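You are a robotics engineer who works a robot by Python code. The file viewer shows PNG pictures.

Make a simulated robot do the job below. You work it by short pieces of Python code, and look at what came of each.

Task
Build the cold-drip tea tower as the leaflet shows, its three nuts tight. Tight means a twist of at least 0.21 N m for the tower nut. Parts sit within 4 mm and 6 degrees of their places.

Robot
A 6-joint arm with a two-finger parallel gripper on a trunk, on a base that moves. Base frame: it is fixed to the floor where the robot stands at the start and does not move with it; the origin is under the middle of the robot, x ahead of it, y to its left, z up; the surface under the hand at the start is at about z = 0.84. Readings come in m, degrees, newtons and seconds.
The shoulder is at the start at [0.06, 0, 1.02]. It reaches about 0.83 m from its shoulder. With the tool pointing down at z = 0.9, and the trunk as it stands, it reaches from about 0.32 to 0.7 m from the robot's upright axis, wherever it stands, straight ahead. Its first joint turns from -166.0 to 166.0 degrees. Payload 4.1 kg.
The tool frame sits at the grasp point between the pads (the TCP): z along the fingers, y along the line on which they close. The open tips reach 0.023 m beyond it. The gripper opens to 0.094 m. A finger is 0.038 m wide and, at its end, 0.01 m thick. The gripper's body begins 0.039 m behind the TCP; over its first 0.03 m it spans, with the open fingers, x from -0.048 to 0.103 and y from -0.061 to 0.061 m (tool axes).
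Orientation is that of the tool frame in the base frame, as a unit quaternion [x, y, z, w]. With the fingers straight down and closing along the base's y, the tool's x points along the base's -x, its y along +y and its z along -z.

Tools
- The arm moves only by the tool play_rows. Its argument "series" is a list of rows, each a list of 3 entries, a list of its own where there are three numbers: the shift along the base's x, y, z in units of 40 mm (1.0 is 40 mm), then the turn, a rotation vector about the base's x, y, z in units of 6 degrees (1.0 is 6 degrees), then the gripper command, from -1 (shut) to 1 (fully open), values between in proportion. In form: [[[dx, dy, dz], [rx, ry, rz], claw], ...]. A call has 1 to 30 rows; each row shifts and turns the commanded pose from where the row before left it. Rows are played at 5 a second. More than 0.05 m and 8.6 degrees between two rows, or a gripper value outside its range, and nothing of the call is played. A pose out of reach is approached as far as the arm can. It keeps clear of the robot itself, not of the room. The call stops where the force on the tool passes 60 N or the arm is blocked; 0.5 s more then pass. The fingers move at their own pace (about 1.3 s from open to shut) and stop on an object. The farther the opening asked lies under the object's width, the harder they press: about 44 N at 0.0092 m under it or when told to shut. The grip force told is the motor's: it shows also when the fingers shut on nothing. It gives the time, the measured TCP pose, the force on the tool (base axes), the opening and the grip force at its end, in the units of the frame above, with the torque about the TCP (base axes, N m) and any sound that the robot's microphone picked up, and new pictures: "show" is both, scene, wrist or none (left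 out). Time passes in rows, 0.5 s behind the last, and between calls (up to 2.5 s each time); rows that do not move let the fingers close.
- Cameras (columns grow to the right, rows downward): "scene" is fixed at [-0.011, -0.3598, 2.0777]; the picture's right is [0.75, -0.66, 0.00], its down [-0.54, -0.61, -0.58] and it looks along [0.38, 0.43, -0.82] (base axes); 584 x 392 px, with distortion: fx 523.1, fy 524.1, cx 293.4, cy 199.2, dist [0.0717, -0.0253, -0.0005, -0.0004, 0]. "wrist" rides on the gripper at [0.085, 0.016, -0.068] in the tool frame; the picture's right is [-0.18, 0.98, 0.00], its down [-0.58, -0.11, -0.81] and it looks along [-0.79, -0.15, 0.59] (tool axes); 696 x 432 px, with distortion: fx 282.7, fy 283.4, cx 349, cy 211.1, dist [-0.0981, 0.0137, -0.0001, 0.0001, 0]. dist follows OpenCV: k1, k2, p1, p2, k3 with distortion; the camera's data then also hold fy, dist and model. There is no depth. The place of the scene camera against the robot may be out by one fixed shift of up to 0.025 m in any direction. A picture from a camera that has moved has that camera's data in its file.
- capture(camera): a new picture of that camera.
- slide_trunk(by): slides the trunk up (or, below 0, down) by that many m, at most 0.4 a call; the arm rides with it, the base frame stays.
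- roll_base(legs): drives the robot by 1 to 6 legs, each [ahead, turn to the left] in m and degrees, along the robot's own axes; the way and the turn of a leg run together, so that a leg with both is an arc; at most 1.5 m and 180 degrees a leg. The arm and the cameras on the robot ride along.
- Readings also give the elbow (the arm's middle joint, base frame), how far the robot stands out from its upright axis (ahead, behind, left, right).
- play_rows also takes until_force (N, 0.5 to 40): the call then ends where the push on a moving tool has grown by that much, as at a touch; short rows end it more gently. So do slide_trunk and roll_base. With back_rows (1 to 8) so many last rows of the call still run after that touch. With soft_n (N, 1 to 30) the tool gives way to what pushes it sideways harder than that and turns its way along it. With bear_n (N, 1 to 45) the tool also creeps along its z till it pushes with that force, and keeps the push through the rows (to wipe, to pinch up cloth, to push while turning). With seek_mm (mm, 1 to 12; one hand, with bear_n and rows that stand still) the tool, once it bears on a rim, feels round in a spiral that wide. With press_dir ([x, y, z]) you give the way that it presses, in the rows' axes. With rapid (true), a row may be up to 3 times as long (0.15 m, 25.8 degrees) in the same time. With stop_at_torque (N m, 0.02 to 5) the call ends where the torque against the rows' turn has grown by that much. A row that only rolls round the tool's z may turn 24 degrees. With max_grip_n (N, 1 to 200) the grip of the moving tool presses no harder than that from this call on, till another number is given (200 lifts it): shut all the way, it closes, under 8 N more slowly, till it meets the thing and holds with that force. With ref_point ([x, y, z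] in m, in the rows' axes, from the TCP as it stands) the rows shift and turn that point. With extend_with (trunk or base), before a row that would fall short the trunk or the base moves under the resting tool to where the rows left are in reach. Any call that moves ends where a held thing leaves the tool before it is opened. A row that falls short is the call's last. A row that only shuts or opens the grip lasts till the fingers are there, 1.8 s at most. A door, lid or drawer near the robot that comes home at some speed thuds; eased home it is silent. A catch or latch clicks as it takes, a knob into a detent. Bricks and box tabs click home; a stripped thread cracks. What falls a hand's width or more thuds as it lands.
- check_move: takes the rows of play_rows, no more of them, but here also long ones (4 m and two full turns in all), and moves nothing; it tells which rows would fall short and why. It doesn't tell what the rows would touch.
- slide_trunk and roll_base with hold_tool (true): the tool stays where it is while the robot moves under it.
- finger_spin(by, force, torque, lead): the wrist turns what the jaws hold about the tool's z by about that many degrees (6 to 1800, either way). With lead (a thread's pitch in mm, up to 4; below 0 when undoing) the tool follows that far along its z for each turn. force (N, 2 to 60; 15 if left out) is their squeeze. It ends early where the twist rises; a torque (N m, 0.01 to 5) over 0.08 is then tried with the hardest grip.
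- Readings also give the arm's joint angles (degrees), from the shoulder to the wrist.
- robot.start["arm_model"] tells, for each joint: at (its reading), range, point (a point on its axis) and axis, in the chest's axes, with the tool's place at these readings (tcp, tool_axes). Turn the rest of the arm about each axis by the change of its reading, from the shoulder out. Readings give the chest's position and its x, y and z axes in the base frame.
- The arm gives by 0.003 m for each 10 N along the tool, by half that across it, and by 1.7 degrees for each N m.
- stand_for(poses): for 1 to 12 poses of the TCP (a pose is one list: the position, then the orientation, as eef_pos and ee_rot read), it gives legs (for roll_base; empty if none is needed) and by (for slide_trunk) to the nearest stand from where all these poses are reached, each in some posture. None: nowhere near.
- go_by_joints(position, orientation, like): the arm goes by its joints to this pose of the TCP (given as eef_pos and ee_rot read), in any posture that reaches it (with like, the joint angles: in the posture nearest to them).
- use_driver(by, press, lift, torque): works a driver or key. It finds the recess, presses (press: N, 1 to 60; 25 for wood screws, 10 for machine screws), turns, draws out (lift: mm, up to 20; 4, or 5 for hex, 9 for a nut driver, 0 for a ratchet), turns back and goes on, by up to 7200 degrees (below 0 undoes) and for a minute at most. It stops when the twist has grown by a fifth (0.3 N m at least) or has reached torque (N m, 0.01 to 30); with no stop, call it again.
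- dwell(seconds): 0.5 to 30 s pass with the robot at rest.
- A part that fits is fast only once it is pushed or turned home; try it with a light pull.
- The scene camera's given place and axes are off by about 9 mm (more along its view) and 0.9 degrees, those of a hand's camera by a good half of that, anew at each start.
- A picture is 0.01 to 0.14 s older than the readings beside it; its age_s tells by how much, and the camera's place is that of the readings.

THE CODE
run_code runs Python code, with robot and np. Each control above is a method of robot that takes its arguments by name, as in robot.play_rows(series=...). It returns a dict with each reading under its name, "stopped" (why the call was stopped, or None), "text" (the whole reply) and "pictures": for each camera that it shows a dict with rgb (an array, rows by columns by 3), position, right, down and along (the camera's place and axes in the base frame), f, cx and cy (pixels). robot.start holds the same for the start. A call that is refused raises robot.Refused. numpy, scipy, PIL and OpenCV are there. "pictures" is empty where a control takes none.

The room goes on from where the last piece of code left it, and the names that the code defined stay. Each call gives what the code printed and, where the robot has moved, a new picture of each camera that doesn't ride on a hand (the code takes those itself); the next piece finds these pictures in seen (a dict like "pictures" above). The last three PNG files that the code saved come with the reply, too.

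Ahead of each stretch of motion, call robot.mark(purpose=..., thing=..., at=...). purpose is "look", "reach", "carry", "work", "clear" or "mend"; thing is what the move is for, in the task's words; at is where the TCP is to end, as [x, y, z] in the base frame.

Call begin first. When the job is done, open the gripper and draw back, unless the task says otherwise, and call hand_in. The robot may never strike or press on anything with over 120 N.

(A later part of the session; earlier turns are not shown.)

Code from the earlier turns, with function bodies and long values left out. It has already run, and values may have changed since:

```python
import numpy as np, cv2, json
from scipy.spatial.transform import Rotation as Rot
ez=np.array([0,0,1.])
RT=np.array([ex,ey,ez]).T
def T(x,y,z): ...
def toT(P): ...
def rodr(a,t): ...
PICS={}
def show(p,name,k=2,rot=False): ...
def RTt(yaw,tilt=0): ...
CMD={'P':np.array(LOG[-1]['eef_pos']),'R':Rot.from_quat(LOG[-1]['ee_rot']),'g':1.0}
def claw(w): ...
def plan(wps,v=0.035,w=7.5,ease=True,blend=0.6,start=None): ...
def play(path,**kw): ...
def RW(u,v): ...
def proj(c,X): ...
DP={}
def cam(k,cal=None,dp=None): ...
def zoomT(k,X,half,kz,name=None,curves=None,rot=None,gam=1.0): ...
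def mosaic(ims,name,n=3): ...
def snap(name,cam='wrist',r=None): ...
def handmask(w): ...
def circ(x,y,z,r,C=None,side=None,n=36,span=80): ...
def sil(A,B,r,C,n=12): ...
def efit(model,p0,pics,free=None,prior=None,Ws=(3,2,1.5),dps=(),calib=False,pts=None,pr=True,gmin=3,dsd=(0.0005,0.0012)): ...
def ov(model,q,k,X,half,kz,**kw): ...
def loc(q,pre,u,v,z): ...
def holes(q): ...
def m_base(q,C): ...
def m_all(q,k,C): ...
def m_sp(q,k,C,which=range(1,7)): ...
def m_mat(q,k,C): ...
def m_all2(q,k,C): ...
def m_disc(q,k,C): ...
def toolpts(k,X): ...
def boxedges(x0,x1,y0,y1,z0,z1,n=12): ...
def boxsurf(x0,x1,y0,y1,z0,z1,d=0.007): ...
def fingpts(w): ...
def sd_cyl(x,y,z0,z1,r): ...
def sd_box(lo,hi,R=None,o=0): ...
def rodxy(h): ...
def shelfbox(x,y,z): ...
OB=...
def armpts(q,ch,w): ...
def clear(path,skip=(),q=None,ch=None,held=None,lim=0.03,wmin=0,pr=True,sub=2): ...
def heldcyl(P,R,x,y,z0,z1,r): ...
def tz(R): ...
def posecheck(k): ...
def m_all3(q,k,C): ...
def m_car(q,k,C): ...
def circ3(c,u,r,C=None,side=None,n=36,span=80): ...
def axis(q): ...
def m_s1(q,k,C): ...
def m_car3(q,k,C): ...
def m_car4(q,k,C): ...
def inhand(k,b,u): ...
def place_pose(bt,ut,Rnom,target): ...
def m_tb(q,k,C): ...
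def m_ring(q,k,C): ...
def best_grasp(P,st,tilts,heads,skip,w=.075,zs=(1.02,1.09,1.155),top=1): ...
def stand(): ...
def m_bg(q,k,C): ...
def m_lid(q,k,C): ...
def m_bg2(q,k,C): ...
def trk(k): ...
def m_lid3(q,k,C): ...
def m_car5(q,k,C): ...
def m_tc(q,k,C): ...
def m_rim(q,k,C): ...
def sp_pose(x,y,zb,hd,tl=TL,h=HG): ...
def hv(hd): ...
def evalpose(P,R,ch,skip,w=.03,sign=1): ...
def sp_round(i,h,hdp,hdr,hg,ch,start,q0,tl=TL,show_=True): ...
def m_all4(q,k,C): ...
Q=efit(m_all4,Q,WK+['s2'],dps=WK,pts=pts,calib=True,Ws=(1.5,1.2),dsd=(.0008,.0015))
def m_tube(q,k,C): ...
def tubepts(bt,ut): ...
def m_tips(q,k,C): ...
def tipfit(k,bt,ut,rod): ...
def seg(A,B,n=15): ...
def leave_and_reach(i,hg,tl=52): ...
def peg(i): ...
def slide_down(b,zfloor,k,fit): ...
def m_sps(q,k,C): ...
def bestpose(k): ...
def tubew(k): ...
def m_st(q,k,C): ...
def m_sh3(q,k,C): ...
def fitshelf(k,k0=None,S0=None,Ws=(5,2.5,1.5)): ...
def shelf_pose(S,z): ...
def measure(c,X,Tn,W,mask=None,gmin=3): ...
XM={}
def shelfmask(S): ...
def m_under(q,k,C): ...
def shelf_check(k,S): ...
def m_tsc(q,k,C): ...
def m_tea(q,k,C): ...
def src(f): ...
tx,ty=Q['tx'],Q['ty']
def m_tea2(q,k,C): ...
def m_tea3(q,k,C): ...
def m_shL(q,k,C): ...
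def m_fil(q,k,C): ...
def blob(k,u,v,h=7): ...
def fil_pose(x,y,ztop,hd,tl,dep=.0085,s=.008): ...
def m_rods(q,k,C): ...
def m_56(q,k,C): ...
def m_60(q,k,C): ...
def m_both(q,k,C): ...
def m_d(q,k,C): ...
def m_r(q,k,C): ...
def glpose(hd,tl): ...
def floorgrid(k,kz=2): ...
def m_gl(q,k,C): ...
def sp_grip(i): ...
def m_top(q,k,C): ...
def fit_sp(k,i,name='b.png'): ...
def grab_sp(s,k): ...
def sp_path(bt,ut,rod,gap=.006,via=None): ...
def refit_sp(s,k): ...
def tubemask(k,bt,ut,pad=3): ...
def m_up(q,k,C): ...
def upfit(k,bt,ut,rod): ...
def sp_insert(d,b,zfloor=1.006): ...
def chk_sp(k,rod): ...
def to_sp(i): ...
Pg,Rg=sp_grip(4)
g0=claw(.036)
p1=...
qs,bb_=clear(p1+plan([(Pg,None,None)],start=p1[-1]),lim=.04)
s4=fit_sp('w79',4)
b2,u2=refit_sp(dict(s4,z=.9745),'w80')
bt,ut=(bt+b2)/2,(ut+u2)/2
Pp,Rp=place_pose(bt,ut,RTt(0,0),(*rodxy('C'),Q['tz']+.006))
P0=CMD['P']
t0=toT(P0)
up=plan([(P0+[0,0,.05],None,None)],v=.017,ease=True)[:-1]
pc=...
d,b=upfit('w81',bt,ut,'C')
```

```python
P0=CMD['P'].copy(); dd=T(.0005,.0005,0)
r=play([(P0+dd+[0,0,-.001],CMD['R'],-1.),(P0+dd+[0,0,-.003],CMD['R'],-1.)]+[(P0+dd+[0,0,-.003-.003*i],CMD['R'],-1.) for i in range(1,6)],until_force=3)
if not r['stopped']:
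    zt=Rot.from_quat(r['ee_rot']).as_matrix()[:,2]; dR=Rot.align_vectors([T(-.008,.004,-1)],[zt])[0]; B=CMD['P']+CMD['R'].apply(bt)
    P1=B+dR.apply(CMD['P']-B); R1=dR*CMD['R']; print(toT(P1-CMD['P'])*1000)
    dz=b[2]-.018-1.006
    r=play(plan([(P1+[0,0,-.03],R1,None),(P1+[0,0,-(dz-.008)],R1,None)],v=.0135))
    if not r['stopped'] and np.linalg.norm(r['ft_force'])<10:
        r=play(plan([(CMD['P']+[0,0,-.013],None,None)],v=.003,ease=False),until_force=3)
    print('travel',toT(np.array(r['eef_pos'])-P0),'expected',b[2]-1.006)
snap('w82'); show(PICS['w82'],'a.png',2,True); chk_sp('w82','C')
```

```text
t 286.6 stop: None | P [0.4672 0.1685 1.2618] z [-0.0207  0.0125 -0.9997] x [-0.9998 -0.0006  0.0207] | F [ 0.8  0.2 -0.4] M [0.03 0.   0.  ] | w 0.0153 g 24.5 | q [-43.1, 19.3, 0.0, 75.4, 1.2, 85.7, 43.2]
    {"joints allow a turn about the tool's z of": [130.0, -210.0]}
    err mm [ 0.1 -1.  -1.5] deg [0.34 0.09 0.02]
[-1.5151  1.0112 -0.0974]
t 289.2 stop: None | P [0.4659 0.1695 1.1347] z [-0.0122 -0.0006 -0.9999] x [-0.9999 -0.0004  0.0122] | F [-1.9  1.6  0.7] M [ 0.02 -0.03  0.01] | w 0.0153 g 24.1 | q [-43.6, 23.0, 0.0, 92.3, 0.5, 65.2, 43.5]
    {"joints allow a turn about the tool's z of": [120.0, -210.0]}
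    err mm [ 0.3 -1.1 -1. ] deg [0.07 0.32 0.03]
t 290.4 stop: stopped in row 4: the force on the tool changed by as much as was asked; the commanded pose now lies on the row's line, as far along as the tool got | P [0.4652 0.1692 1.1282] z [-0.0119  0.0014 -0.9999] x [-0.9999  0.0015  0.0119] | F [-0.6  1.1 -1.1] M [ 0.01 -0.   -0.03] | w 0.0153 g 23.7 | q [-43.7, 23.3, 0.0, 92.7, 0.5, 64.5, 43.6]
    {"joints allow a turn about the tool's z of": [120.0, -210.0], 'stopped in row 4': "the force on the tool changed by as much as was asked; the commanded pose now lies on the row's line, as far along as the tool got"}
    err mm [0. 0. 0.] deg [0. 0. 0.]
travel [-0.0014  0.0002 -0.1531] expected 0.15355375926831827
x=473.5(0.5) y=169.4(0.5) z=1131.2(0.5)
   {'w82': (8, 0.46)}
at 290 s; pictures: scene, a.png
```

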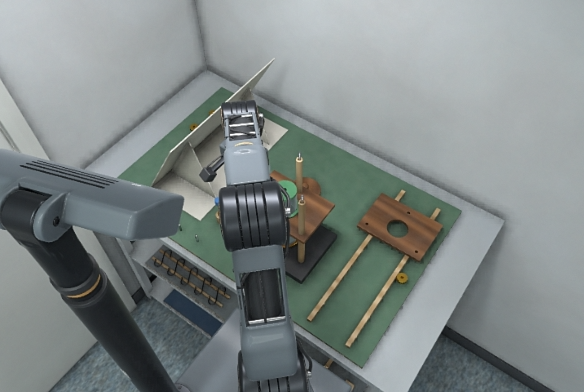

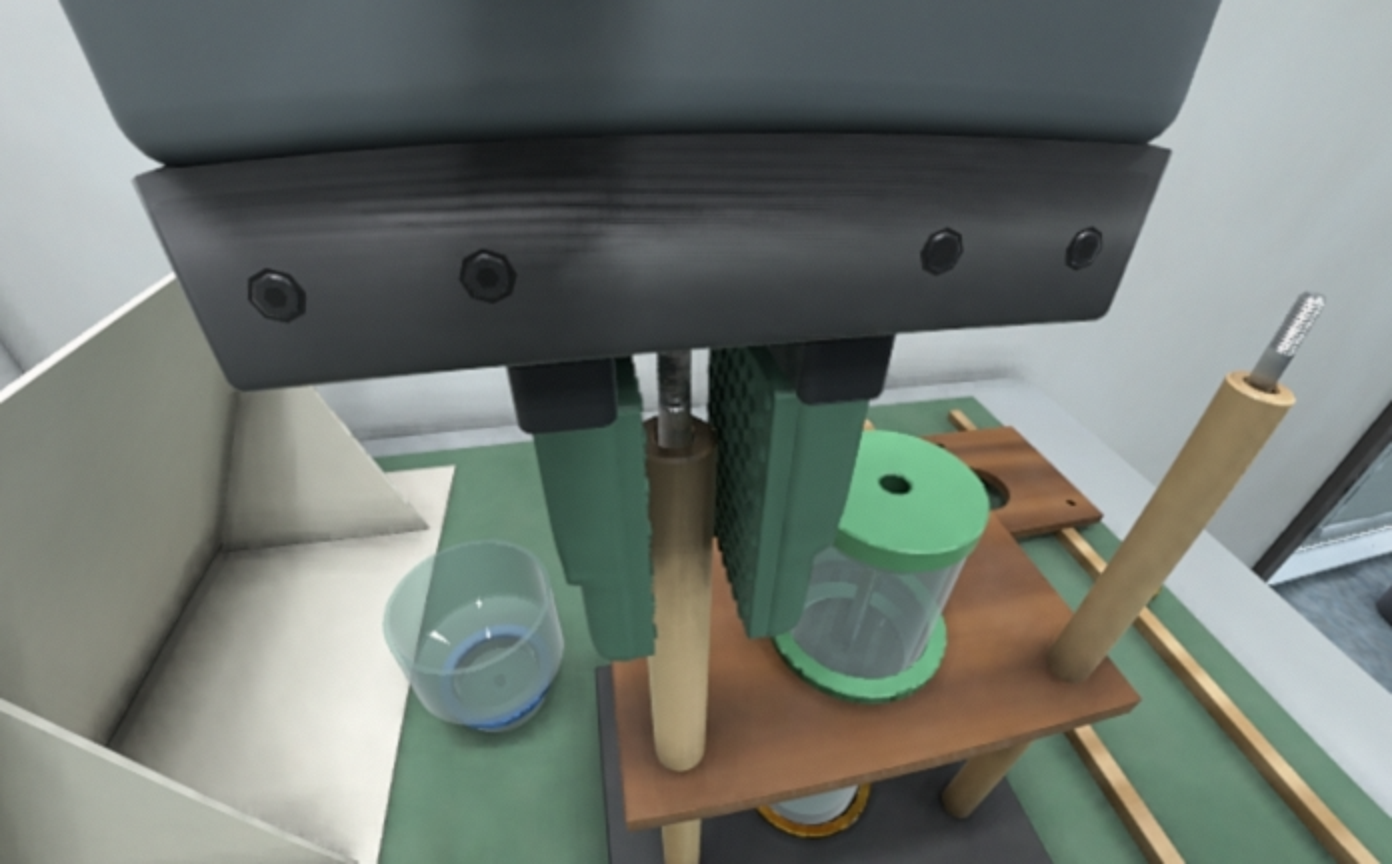

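```python
OB['uC']=sd_cyl(*rodxy('C'),1.0,1.131,.008); BARE=''; DONE='ABC'
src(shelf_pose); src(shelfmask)
hx,hy,ha=Q['2x'],Q['2y'],np.degrees(Q['2a']); Rs=RTt(ha,0); t0=toT(CMD['P']); g0=claw(.036)
p1=plan([(T(t0[0],t0[1],1.205),None,None),(T(.56,.04,1.215),Rs,claw(.006)),(T(.64,-.09,1.16),Rs,None),(T(hx-.005,hy,1.0),Rs,None),(T(hx,hy,.925),Rs,None)],start=(CMD['P'],CMD['R'],g0),v=.036)
qs,bb_=clear(p1,lim=.04)
assert min(v[0] for v in bb_.values())>.007
robot.mark(purpose='clear',thing='spacer',at=(CMD['P']+[0,0,.077]).tolist())
r=play([(CMD['P'],CMD['R'],g0)])
robot.mark(purpose='reach',thing='upper shelf',at=T(hx,hy,.877).tolist())
r=play(p1)
snap('w83'); snap('s83','scene'); trk('w83'); show(PICS['w83'],'a.png',2,True)
sq=efit(m_sh3,dict(x=hx,y=hy,z=.871,a=Q['2a']/10,rx=0,ry=0,rh=.004),['w83'],free=['x','y','z','a'],Ws=(5,2.5,1.5))
print('hole minus tcp',(np.array([sq['x'],sq['y'],sq['z']])-toT(cam('w83')['tool'][0]))*1000)
```

```text
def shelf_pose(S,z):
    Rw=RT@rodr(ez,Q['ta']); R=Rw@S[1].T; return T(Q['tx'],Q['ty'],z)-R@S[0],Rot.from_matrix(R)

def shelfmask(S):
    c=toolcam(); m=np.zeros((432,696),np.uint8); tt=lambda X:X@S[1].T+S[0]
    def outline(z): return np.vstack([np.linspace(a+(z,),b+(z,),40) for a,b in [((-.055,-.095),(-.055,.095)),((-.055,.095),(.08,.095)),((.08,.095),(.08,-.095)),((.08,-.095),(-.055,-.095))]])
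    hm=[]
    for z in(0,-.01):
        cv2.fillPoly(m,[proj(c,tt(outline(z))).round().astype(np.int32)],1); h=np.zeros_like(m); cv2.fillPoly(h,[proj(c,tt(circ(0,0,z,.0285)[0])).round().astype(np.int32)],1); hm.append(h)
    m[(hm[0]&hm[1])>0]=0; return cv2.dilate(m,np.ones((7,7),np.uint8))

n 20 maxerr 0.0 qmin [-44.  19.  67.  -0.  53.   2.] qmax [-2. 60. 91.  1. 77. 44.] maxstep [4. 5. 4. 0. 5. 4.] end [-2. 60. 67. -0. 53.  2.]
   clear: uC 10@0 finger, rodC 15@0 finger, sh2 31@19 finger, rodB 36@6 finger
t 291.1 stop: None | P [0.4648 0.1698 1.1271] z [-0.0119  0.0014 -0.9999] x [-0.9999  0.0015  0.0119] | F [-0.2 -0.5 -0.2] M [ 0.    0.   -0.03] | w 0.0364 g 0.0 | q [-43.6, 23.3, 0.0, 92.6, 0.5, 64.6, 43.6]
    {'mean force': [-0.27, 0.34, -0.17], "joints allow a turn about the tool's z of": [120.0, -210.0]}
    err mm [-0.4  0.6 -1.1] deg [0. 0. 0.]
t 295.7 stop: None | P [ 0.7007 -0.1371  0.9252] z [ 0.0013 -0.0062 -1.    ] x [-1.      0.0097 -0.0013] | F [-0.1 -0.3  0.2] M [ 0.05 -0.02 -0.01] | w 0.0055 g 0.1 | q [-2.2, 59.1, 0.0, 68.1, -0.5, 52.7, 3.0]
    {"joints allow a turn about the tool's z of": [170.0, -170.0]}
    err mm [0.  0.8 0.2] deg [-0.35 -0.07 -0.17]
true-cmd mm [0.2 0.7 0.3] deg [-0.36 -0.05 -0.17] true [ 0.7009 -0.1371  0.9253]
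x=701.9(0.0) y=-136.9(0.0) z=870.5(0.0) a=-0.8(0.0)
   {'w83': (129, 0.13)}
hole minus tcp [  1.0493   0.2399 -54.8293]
at 296 s; pictures: scene, a.png
```

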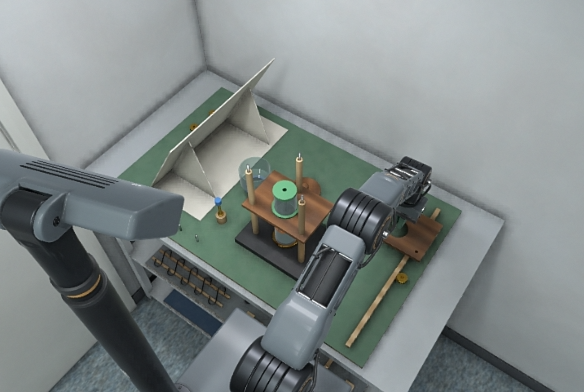

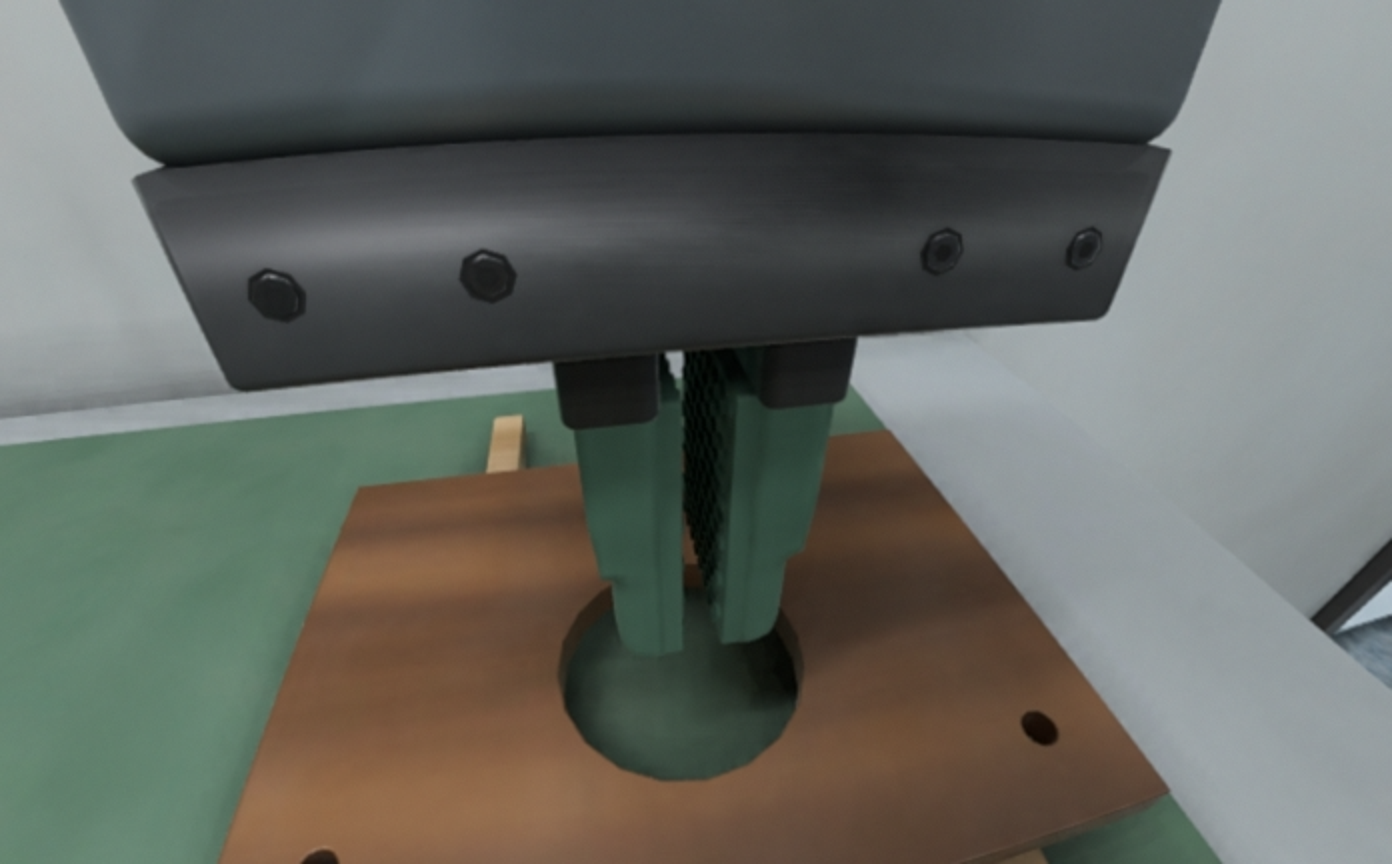

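```python
r=play(plan([(CMD['P']+T(.001,.0002,-.0485),None,None)],v=.017),max_grip_n=200)
r=play([(CMD['P'],CMD['R'],claw(.046))]*2)
snap('w84'); trk('w84'); show(PICS['w84'],'a.png',2,True)
Pt,Rt=cam('w84')['tool']; S2=(Rt.T@(T(sq['x'],sq['y'],sq['z'])-Pt),Rt.T@RT@rodr(ez,sq['a']*10))
q,S2=fitshelf('w84',S0=S2)
```

```text
t 296.9 stop: None | P [ 0.7007 -0.136   0.8778] z [ 0.0013 -0.0062 -1.    ] x [-1.      0.0097 -0.0013] | F [-0.4  0.5 -0.3] M [ 0.03  0.02 -0.02] | w 0.0055 g 0.0 | q [-2.3, 65.2, 0.0, 65.4, -0.5, 49.3, 3.2]
    {"joints allow a turn about the tool's z of": [170.0, -170.0]}
    err mm [-0.9  1.6  1.3] deg [-0.35 -0.07 -0.17]
t 302.2 stop: None | P [ 0.7007 -0.1359  0.8777] z [ 0.0013 -0.0062 -1.    ] x [-1.      0.0097 -0.0013] | F [ 0.2 -0.4 -0.2] M [-0.    0.03 -0.03] | w 0.0401 g 0.0 | q [-2.3, 65.2, 0.0, 65.5, -0.5, 49.3, 3.1]
    {'mean force': [0.04, -0.16, 0.13], "joints allow a turn about the tool's z of": [170.0, -170.0]}
    err mm [-0.9  1.7  1.2] deg [-0.35 -0.07 -0.17]
true-cmd mm [-0.6  1.1  1.3] deg [-0.35 -0.04 -0.15] true [ 0.701  -0.1365  0.8778]
x=701.0(0.0) y=-136.3(0.1) z=871.0(0.0) a=-0.8(0.0) rx=-0.0(0.1) ry=0.1(0.1) rh=4.1(0.0)
   {'w84': (138, 0.16)}
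   in hand mm [0.02 0.19 6.75] deg [-0.34  0.1  -0.05]
at 302 s; pictures: scene, a.png
```

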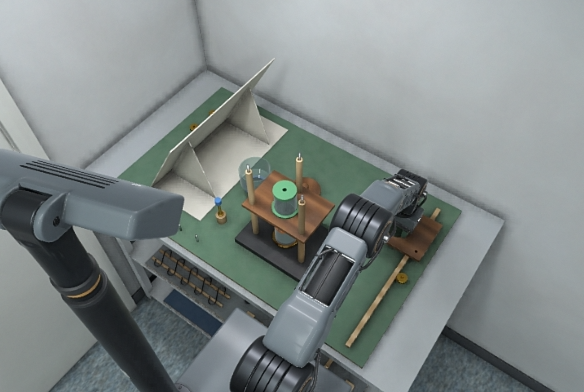

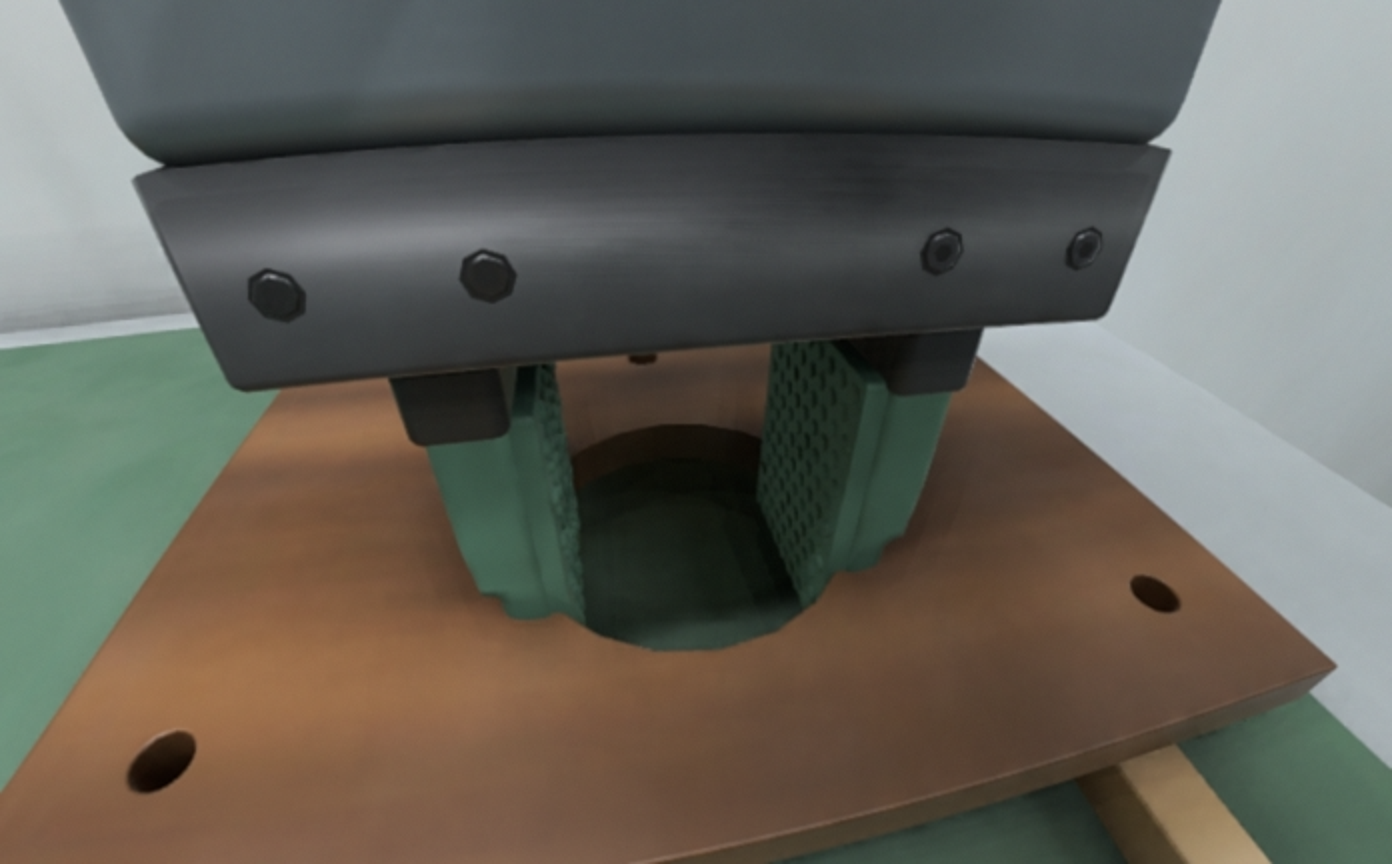

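```python
OB.pop('sh2',None)
Pp,Rp=shelf_pose(S2,1.171)
robot.mark(purpose='carry',thing='upper shelf',at=(Pp-[0,0,.03]).tolist())
r=play(plan([(CMD['P']+[0,0,.03],None,None)],v=.012))
snap('w85'); q,S2=fitshelf('w85',S0=S2)
Pp,Rp=shelf_pose(S2,1.171)
hs=np.array([[x,y,z] for x in np.linspace(-.055,.08,10) for y in np.linspace(-.095,.095,14) for z in (0,-.01)])@S2[1].T+S2[0]
pc=plan([(T(.70,-.137,1.0),None,None),(T(.66,-.125,1.17),None,None),(T(.60,-.04,1.21),Rp,None),(Pp+T(.004,-.005,.03),Rp,None),(Pp+[0,0,.014],Rp,None),(Pp,Rp,None)],v=.027)
qs,bb_=clear(pc,held=hs,lim=.05)
```

```text
t 303.4 stop: None | P [ 0.7018 -0.1356  0.9083] z [-0.0007 -0.006  -1.    ] x [-1.      0.0097  0.0007] | F [-1.1  0.2 -1.1] M [-0.02  0.04  0.02] | w 0.0401 g 0.1 | q [-2.3, 61.5, 0.0, 66.9, -0.5, 51.6, 3.1]
    {"joints allow a turn about the tool's z of": [170.0, -170.0]}
    err mm [0.2 2.  1.8] deg [-0.34  0.04 -0.17]
x=702.0(0.0) y=-136.2(0.0) z=900.7(0.0) a=-0.9(0.0) rx=0.1(0.1) ry=0.3(0.1) rh=4.0(0.0)
   {'w85': (141, 0.11)}
   in hand mm [0.15 0.09 6.73] deg [-0.38  0.1   0.01]
n 23 maxerr 0.0 qmin [-33.  17.  67.  -0.  53.   3.] qmax [-2. 60. 91. -0. 78. 34.] maxstep [3. 3. 2. 0. 3. 3.] end [-33.  18.  91.  -0.  70.  34.]
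   clear: rodC 6@22 held, rodA 6@22 held, rodB 7@22 held, uB 30@22 held, uC 30@22 held, uA 30@22 held, mat 48@0 finger
at 303 s; pictures: scene
```

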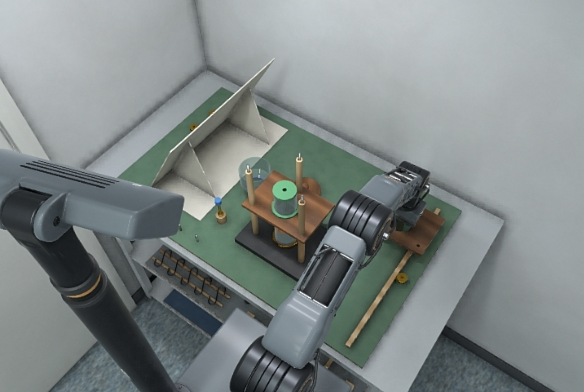

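```python
r=play(pc)
snap('w86'); snap('s86','scene'); show(PICS['w86'],'a.png',2,True); zoomT('s86',(tx,ty,1.15),70,7,name='b.png'); trk('w86')
```

```text
t 308.5 stop: None | P [0.51   0.0948 1.1783] z [-0.001  -0.0079 -1.    ] x [-1.      0.0097  0.0009] | F [-0.6  0.  -1.6] M [ 0.03 -0.02  0.  ] | w 0.0401 g 0.0 | q [-33.5, 18.3, 0.0, 91.2, -0.4, 70.7, 34.2]
    {"joints allow a turn about the tool's z of": [130.0, -200.0]}
    err mm [2.1 0.6 0.6] deg [-0.08  0.15 -0.09]
true-cmd mm [1.4 0.4 0.1] deg [-0.06  0.15 -0.11] true [0.5093 0.0947 1.1778]
at 308 s; pictures: scene, a.png, b.png
```

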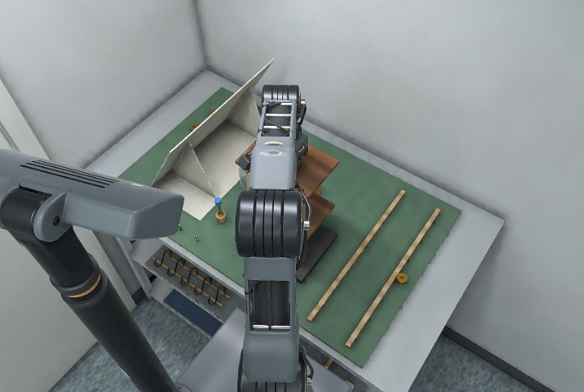

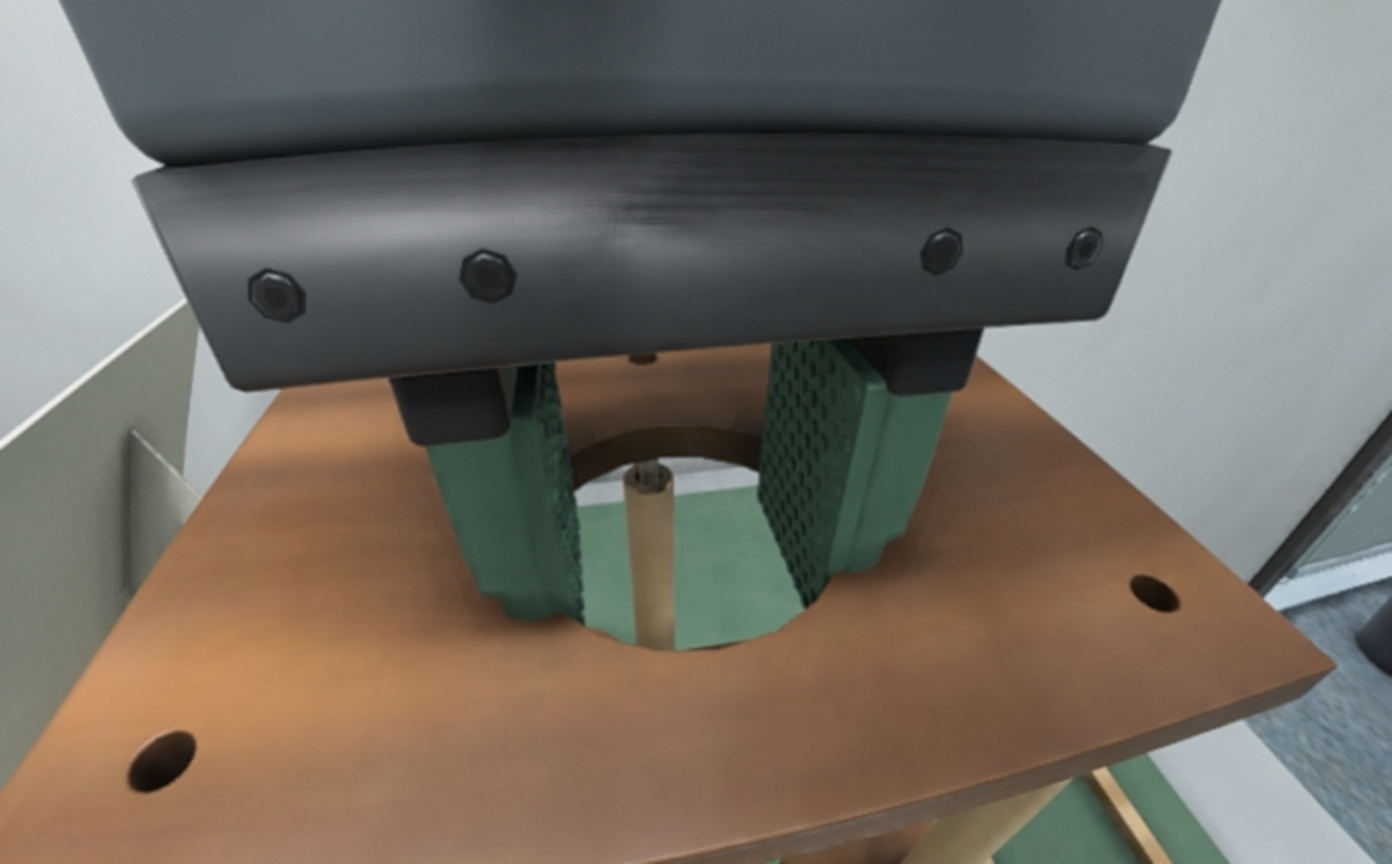

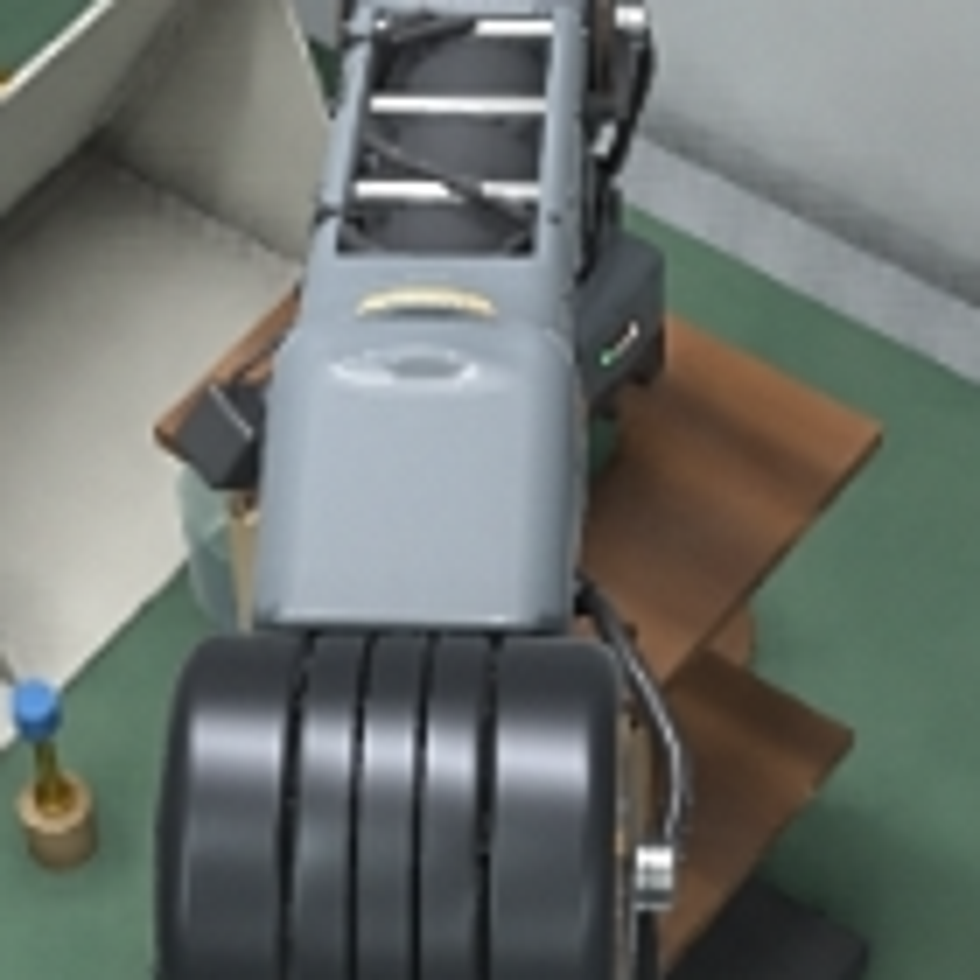

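```python
def m_under2(q,k,C):
    L=lambda u,v:loc(Q,'m',u,v,Q['mz']); cs=[]
    for n in 'ABC':
        x,y=rodxy(n); cs+=sil((x,y,1.012),(x,y,1.128),.008,C,20)
    x,y=rodxy('B'); cs+=sil((x,y,1.133),(x,y,1.14),.003,C,6)+[circ(x,y,1.131,.008,C,'near',n=16,span=60),circ(x,y,1.131,.008,C,'far',n=24,span=85)]
    cs+=[seg(L(0,0),L(Q['mw'],0),60),seg(L(Q['mw'],0),L(Q['mw'],.55),60)]
    return cs
def shelf_check2(k,S):
    DP.pop(k,None); XM['on']=shelfmask(S); efit(m_under2,dict(d=0.),[k],dps=[k],Ws=(4,2,1.5),dsd=(.001,.002)); XM['on']=None; trk(k)
    q,S=fitshelf(k,S0=S); Rw=Rot.from_rotvec([q['rx']*10,q['ry']*10,0]).as_matrix()@rodr(ez,q['a']*10); o=np.array([q['x'],q['y'],q['z']])
    for n,h in holes(Q).items():
        X=o+Rw@np.array([*h,-.01]); print('   hole',n,'need mm',((rodxy(n)-X[:2])*1000).round(2),'gap',round((X[2]-Q['tz'])*1000,1))
    d=np.array([Q['tx']-q['x'],Q['ty']-q['y']]); da=np.degrees(Q['ta']-q['a']*10); print('   need',d*1000,'yaw',da,'tilt',np.degrees([q['rx']*10,q['ry']*10]))
    return q,S,d,da
q,S2,d,da=shelf_check2('w86',S2)
mosaic([ov(m_under2,Q,'w86',(*rodxy('B'),1.10),60,7),ov(m_under2,Q,'w86',(*rodxy('A'),1.08),60,7)],'a.png',2)
```

```text
d=0.0(50.0)
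   {'w86': (71, 0.23)}
   dp w86 [ 0.68 -0.18  0.39] [0.05 0.03 0.02]
true-cmd mm [2.1 0.2 0.5] deg [-0.01  0.18 -0.1 ] true [0.51   0.0945 1.1782]
x=510.0(0.0) y=94.6(0.0) z=1171.4(0.0) a=-0.9(0.0) rx=-0.1(0.1) ry=0.4(0.1) rh=4.0(0.0)
   {'w86': (139, 0.15)}
   in hand mm [-0.    0.13  6.75] deg [-0.36  0.16 -0.05]
   hole A need mm [-2.16 -0.3 ] gap 5.6
   hole C need mm [-2.26 -0.3 ] gap 5.5
   hole B need mm [-2.21 -0.24] gap 5.2
   need [-2.2503 -0.2854] yaw 0.03705270478795076 tilt [-0.0322  0.2423]
at 308 s; pictures: a.png
```

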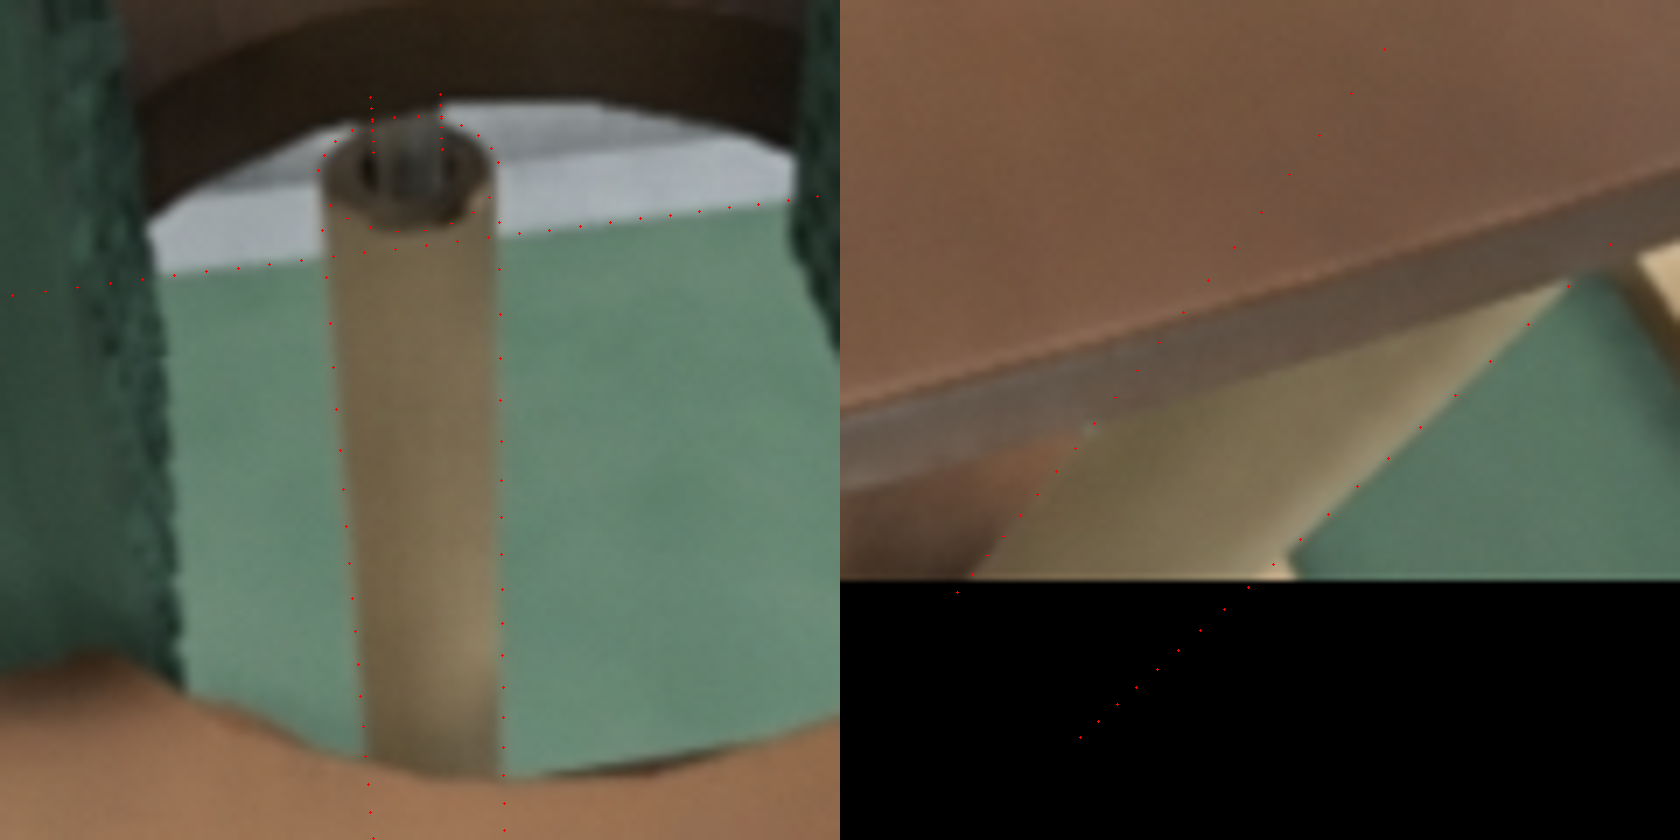

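```python
P0=CMD['P'].copy(); dd=T(-.002,-.0003,0); g=CMD['g']
r=play([(P0+dd*.7+[0,0,-.0005],CMD['R'],g),(P0+dd+[0,0,-.0015],CMD['R'],g),(P0+dd+[0,0,-.003],CMD['R'],g)]+[(P0+dd+[0,0,-.003-.003*i],CMD['R'],g) for i in range(1,12)],until_force=4)
snap('w87'); show(PICS['w87'],'a.png',2,True); print(toT(CMD['P']-P0)); q,S2=fitshelf('w87',S0=S2)
```

```text
t 311.2 stop: stopped in row 11: the force on the tool changed by as much as was asked; the commanded pose now lies on the row's line, as far along as the tool got | P [0.5068 0.0951 1.1565] z [-0.001  -0.0079 -1.    ] x [-1.      0.0077  0.0009] | F [ 0.4  0.9 -1.8] M [0.04 0.01 0.  ] | w 0.0401 g 0.1 | q [-33.6, 19.0, 0.0, 93.9, -0.4, 67.4, 34.3]
    {"joints allow a turn about the tool's z of": [130.0, -200.0], 'stopped in row 11': "the force on the tool changed by as much as was asked; the commanded pose now lies on the row's line, as far along as the tool got"}
    err mm [0. 0. 0.] deg [0. 0. 0.]
[-0.0011  0.0008 -0.0212]
x=506.9(0.0) y=94.8(0.1) z=1150.0(0.0) a=-0.7(0.0) rx=-0.3(0.1) ry=0.5(0.1) rh=4.2(0.0)
   {'w87': (133, 0.15)}
   in hand mm [-0.03  0.11  6.72] deg [-0.36  0.24 -0.05]
at 311 s; pictures: scene, a.png
```

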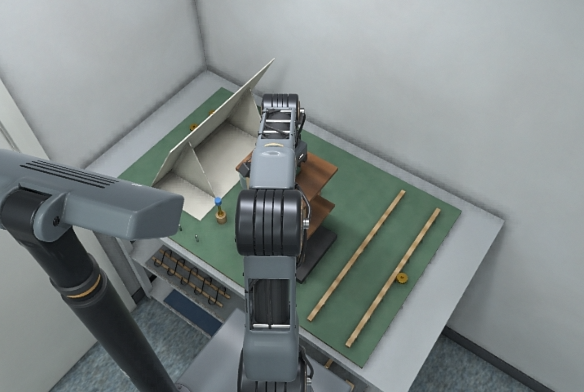

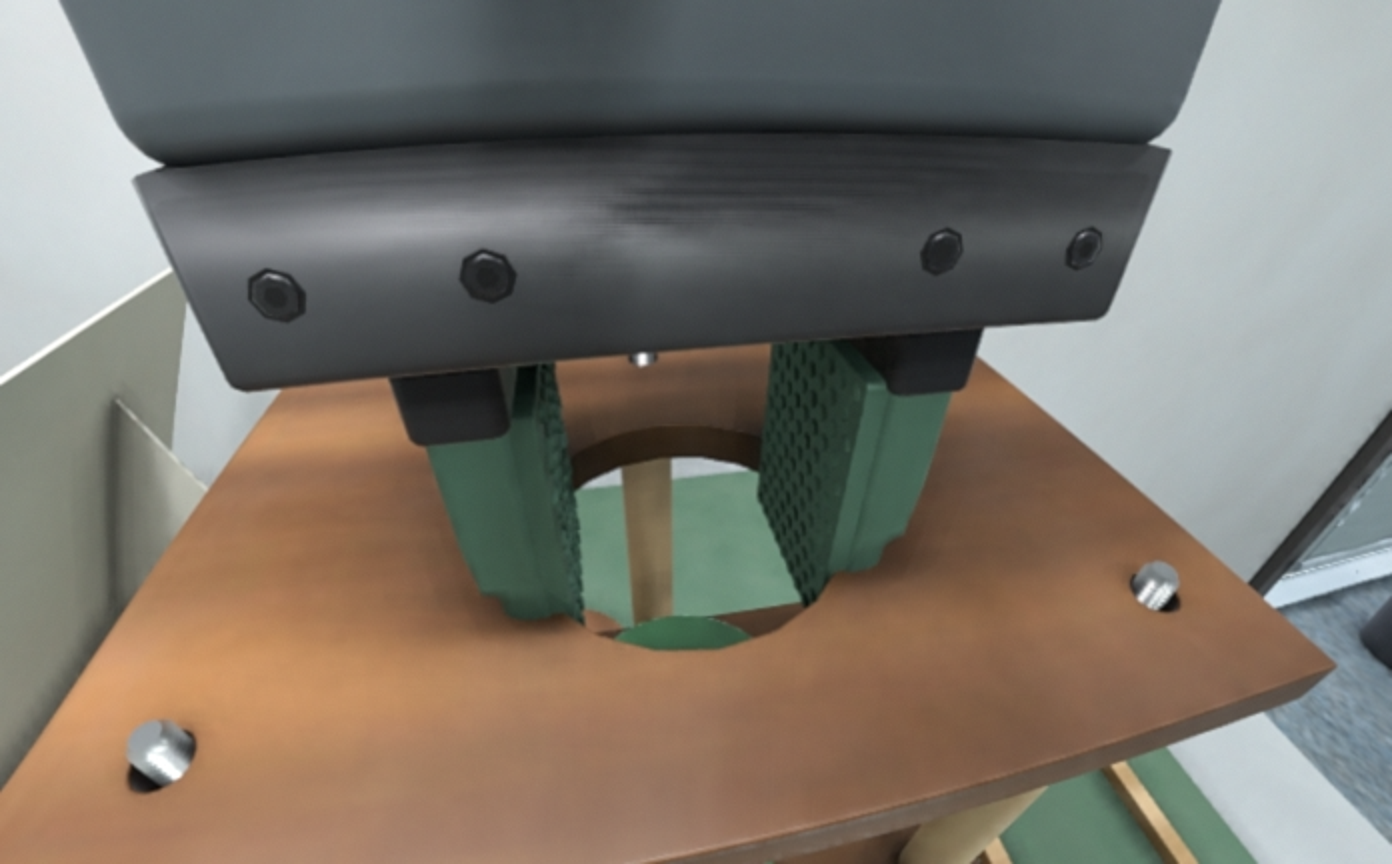

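```python
P0=CMD['P'].copy(); dd=T(.0009,-.0003,0)
r=play([(P0+dd,CMD['R'],g),(P0+dd+[0,0,-.001],CMD['R'],g)]+[(P0+dd+[0,0,-.001-.0025*i],CMD['R'],g) for i in range(1,6)],until_force=4)
snap('w88'); show(PICS['w88'],'a.png',2,True); print(toT(CMD['P']-P0)); q,S2=fitshelf('w88',S0=S2)
```

```text
t 313.4 stop: stopped in row 7: the force on the tool changed by as much as was asked; the commanded pose now lies on the row's line, as far along as the tool got | P [0.5078 0.0932 1.1468] z [ 0.0015 -0.0042 -1.    ] x [-1.      0.0077 -0.0015] | F [0.  0.2 0.3] M [ 0.04 -0.04  0.  ] | w 0.0401 g 0.0 | q [-33.5, 19.5, 0.0, 94.8, -0.4, 65.7, 34.2]
    {"joints allow a turn about the tool's z of": [130.0, -200.0], 'stopped in row 7': "the force on the tool changed by as much as was asked; the commanded pose now lies on the row's line, as far along as the tool got"}
    err mm [0. 0. 0.] deg [0. 0. 0.]
[ 0.001  -0.0019 -0.0097]
x=508.0(0.0) y=93.7(0.1) z=1140.8(0.0) a=-0.7(0.0) rx=0.1(0.1) ry=0.4(0.1) rh=4.2(0.0)
   {'w88': (134, 0.16)}
   in hand mm [0.02 0.11 6.7 ] deg [-0.35  0.28 -0.06]
at 313 s; pictures: scene, a.png
```

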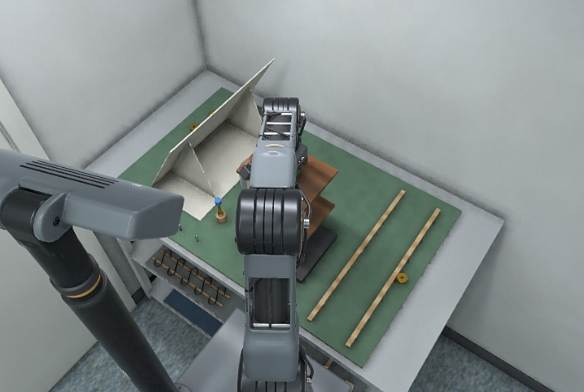

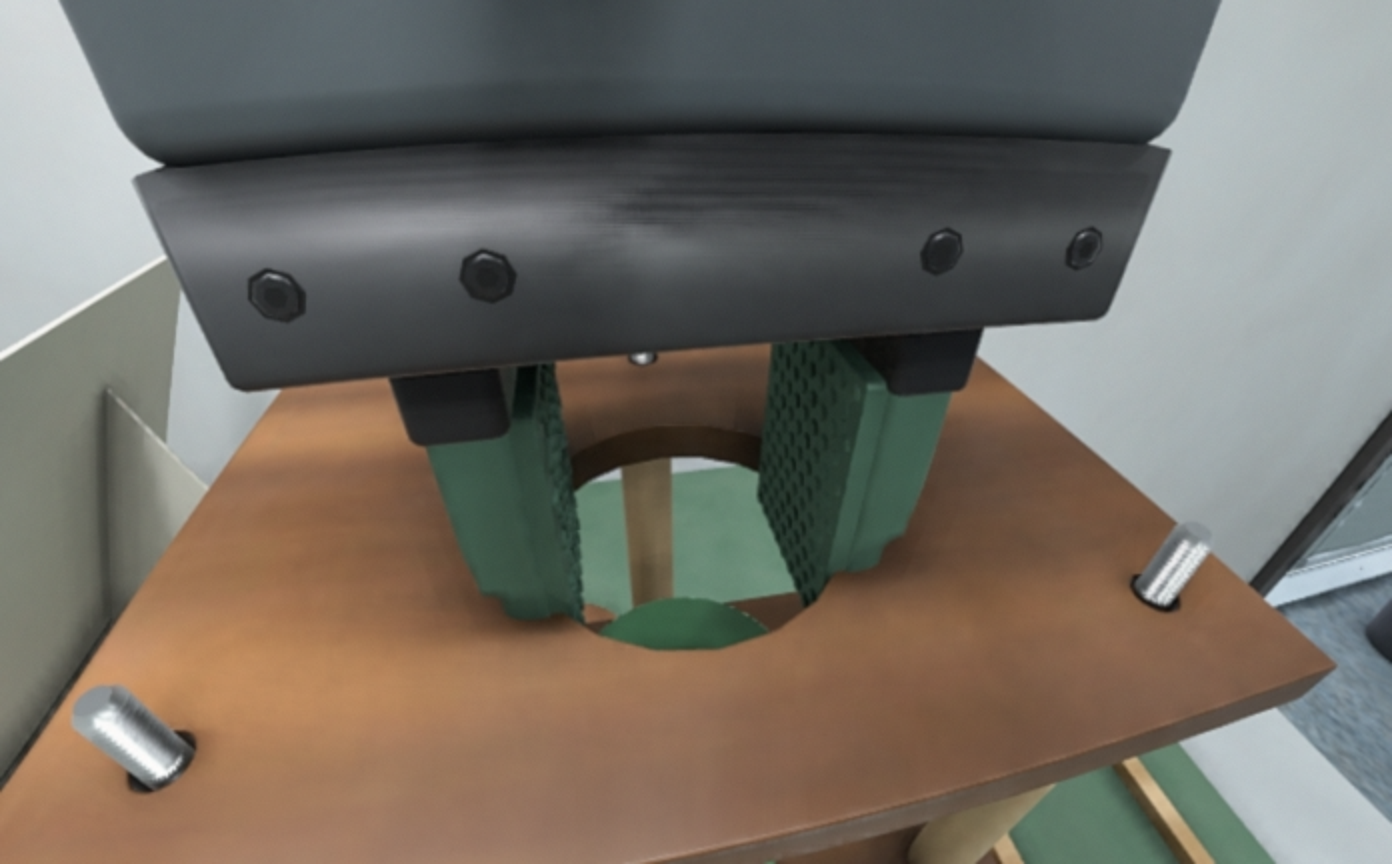

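```python
N3=(.582,-.217); out=[]
for k in PICS:
    if k[0]!='w': continue
    c=cam(k); d=T(*N3,.856)-c['position']
    if d@c['along']/np.linalg.norm(d)>.55:
        u,v=proj(c,T(*N3,.856))[0]
        if 10<u<686 and 10<v<422 and not handmask(PICS[k]['w'])[int(v),int(u)]: out.append((round(np.linalg.norm(d),3),k))
out.sort(); print(out)
ks=[k for d,k in out[:8]]+['w74','w78','w77','w73']
mosaic([zoomT(k,(*N3,.856),int(min(75,.035*283/np.linalg.norm(T(*N3,.856)-cam(k)['position']))),1) for k in ks[:1]],'x.png',1)
ims=[]
for k in ks:
    h=int(.04*283/np.linalg.norm(T(*N3,.856)-cam(k)['position']))+2; a=zoomT(k,(*N3,.856),h,8); ims.append(cv2.resize(np.ascontiguousarray(a),(440,440),interpolation=cv2.INTER_CUBIC))
mosaic(ims,'a.png',4); print(ks)
```

```text
[(np.float64(0.16), 'w7'), (np.float64(0.209), 'w11'), (np.float64(0.224), 'w6'), (np.float64(0.231), 'w12'), (np.float64(0.257), 'w10'), (np.float64(0.331), 'w9'), (np.float64(0.332), 'w8'), (np.float64(0.334), 'w32'), (np.float64(0.334), 'w33'), (np.float64(0.394), 'w24'), (np.float64(0.394), 'w25'), (np.float64(0.402), 'w23'), (np.float64(0.42), 'w52'), (np.float64(0.447), 'w56'), (np.float64(0.461), 'w78'), (np.float64(0.47), 'w55'), (np.float64(0.476), 'w74'), (np.float64(0.498), 'w26'), (np.float64(0.498), 'w27'), (np.float64(0.505), 'w88'), (np.float64(0.511), 'w51'), (np.float64(0.513), 'w87'), (np.float64(0.528), 'w86'), (np.float64(0.529), 'w50'), (np.float64(0.558), 'w82'), (np.float64(0.569), 'w17'), (np.float64(0.585), 'w77'), (np.float64(0.594), 'w1'), (np.float64(0.597), 'w73'), (np.float64(0.616), 'w18'), (np.float64(0.627), 'w72'), (np.float64(0.637), 'w71'), (np.float64(0.659), 'w81'), (np.float64(0.676), 'w76'), (np.float64(0.688), 'w75'), (np.float64(0.728), 'w80'), (np.float64(0.738), 'w79'), (np.float64(0.817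), 'w3'), (np.float64(0.943), 'w4')]
['w7', 'w11', 'w6', 'w12', 'w10', 'w9', 'w8', 'w32', 'w74', 'w78', 'w77', 'w73']
at 313 s; pictures: x.png, a.png
```

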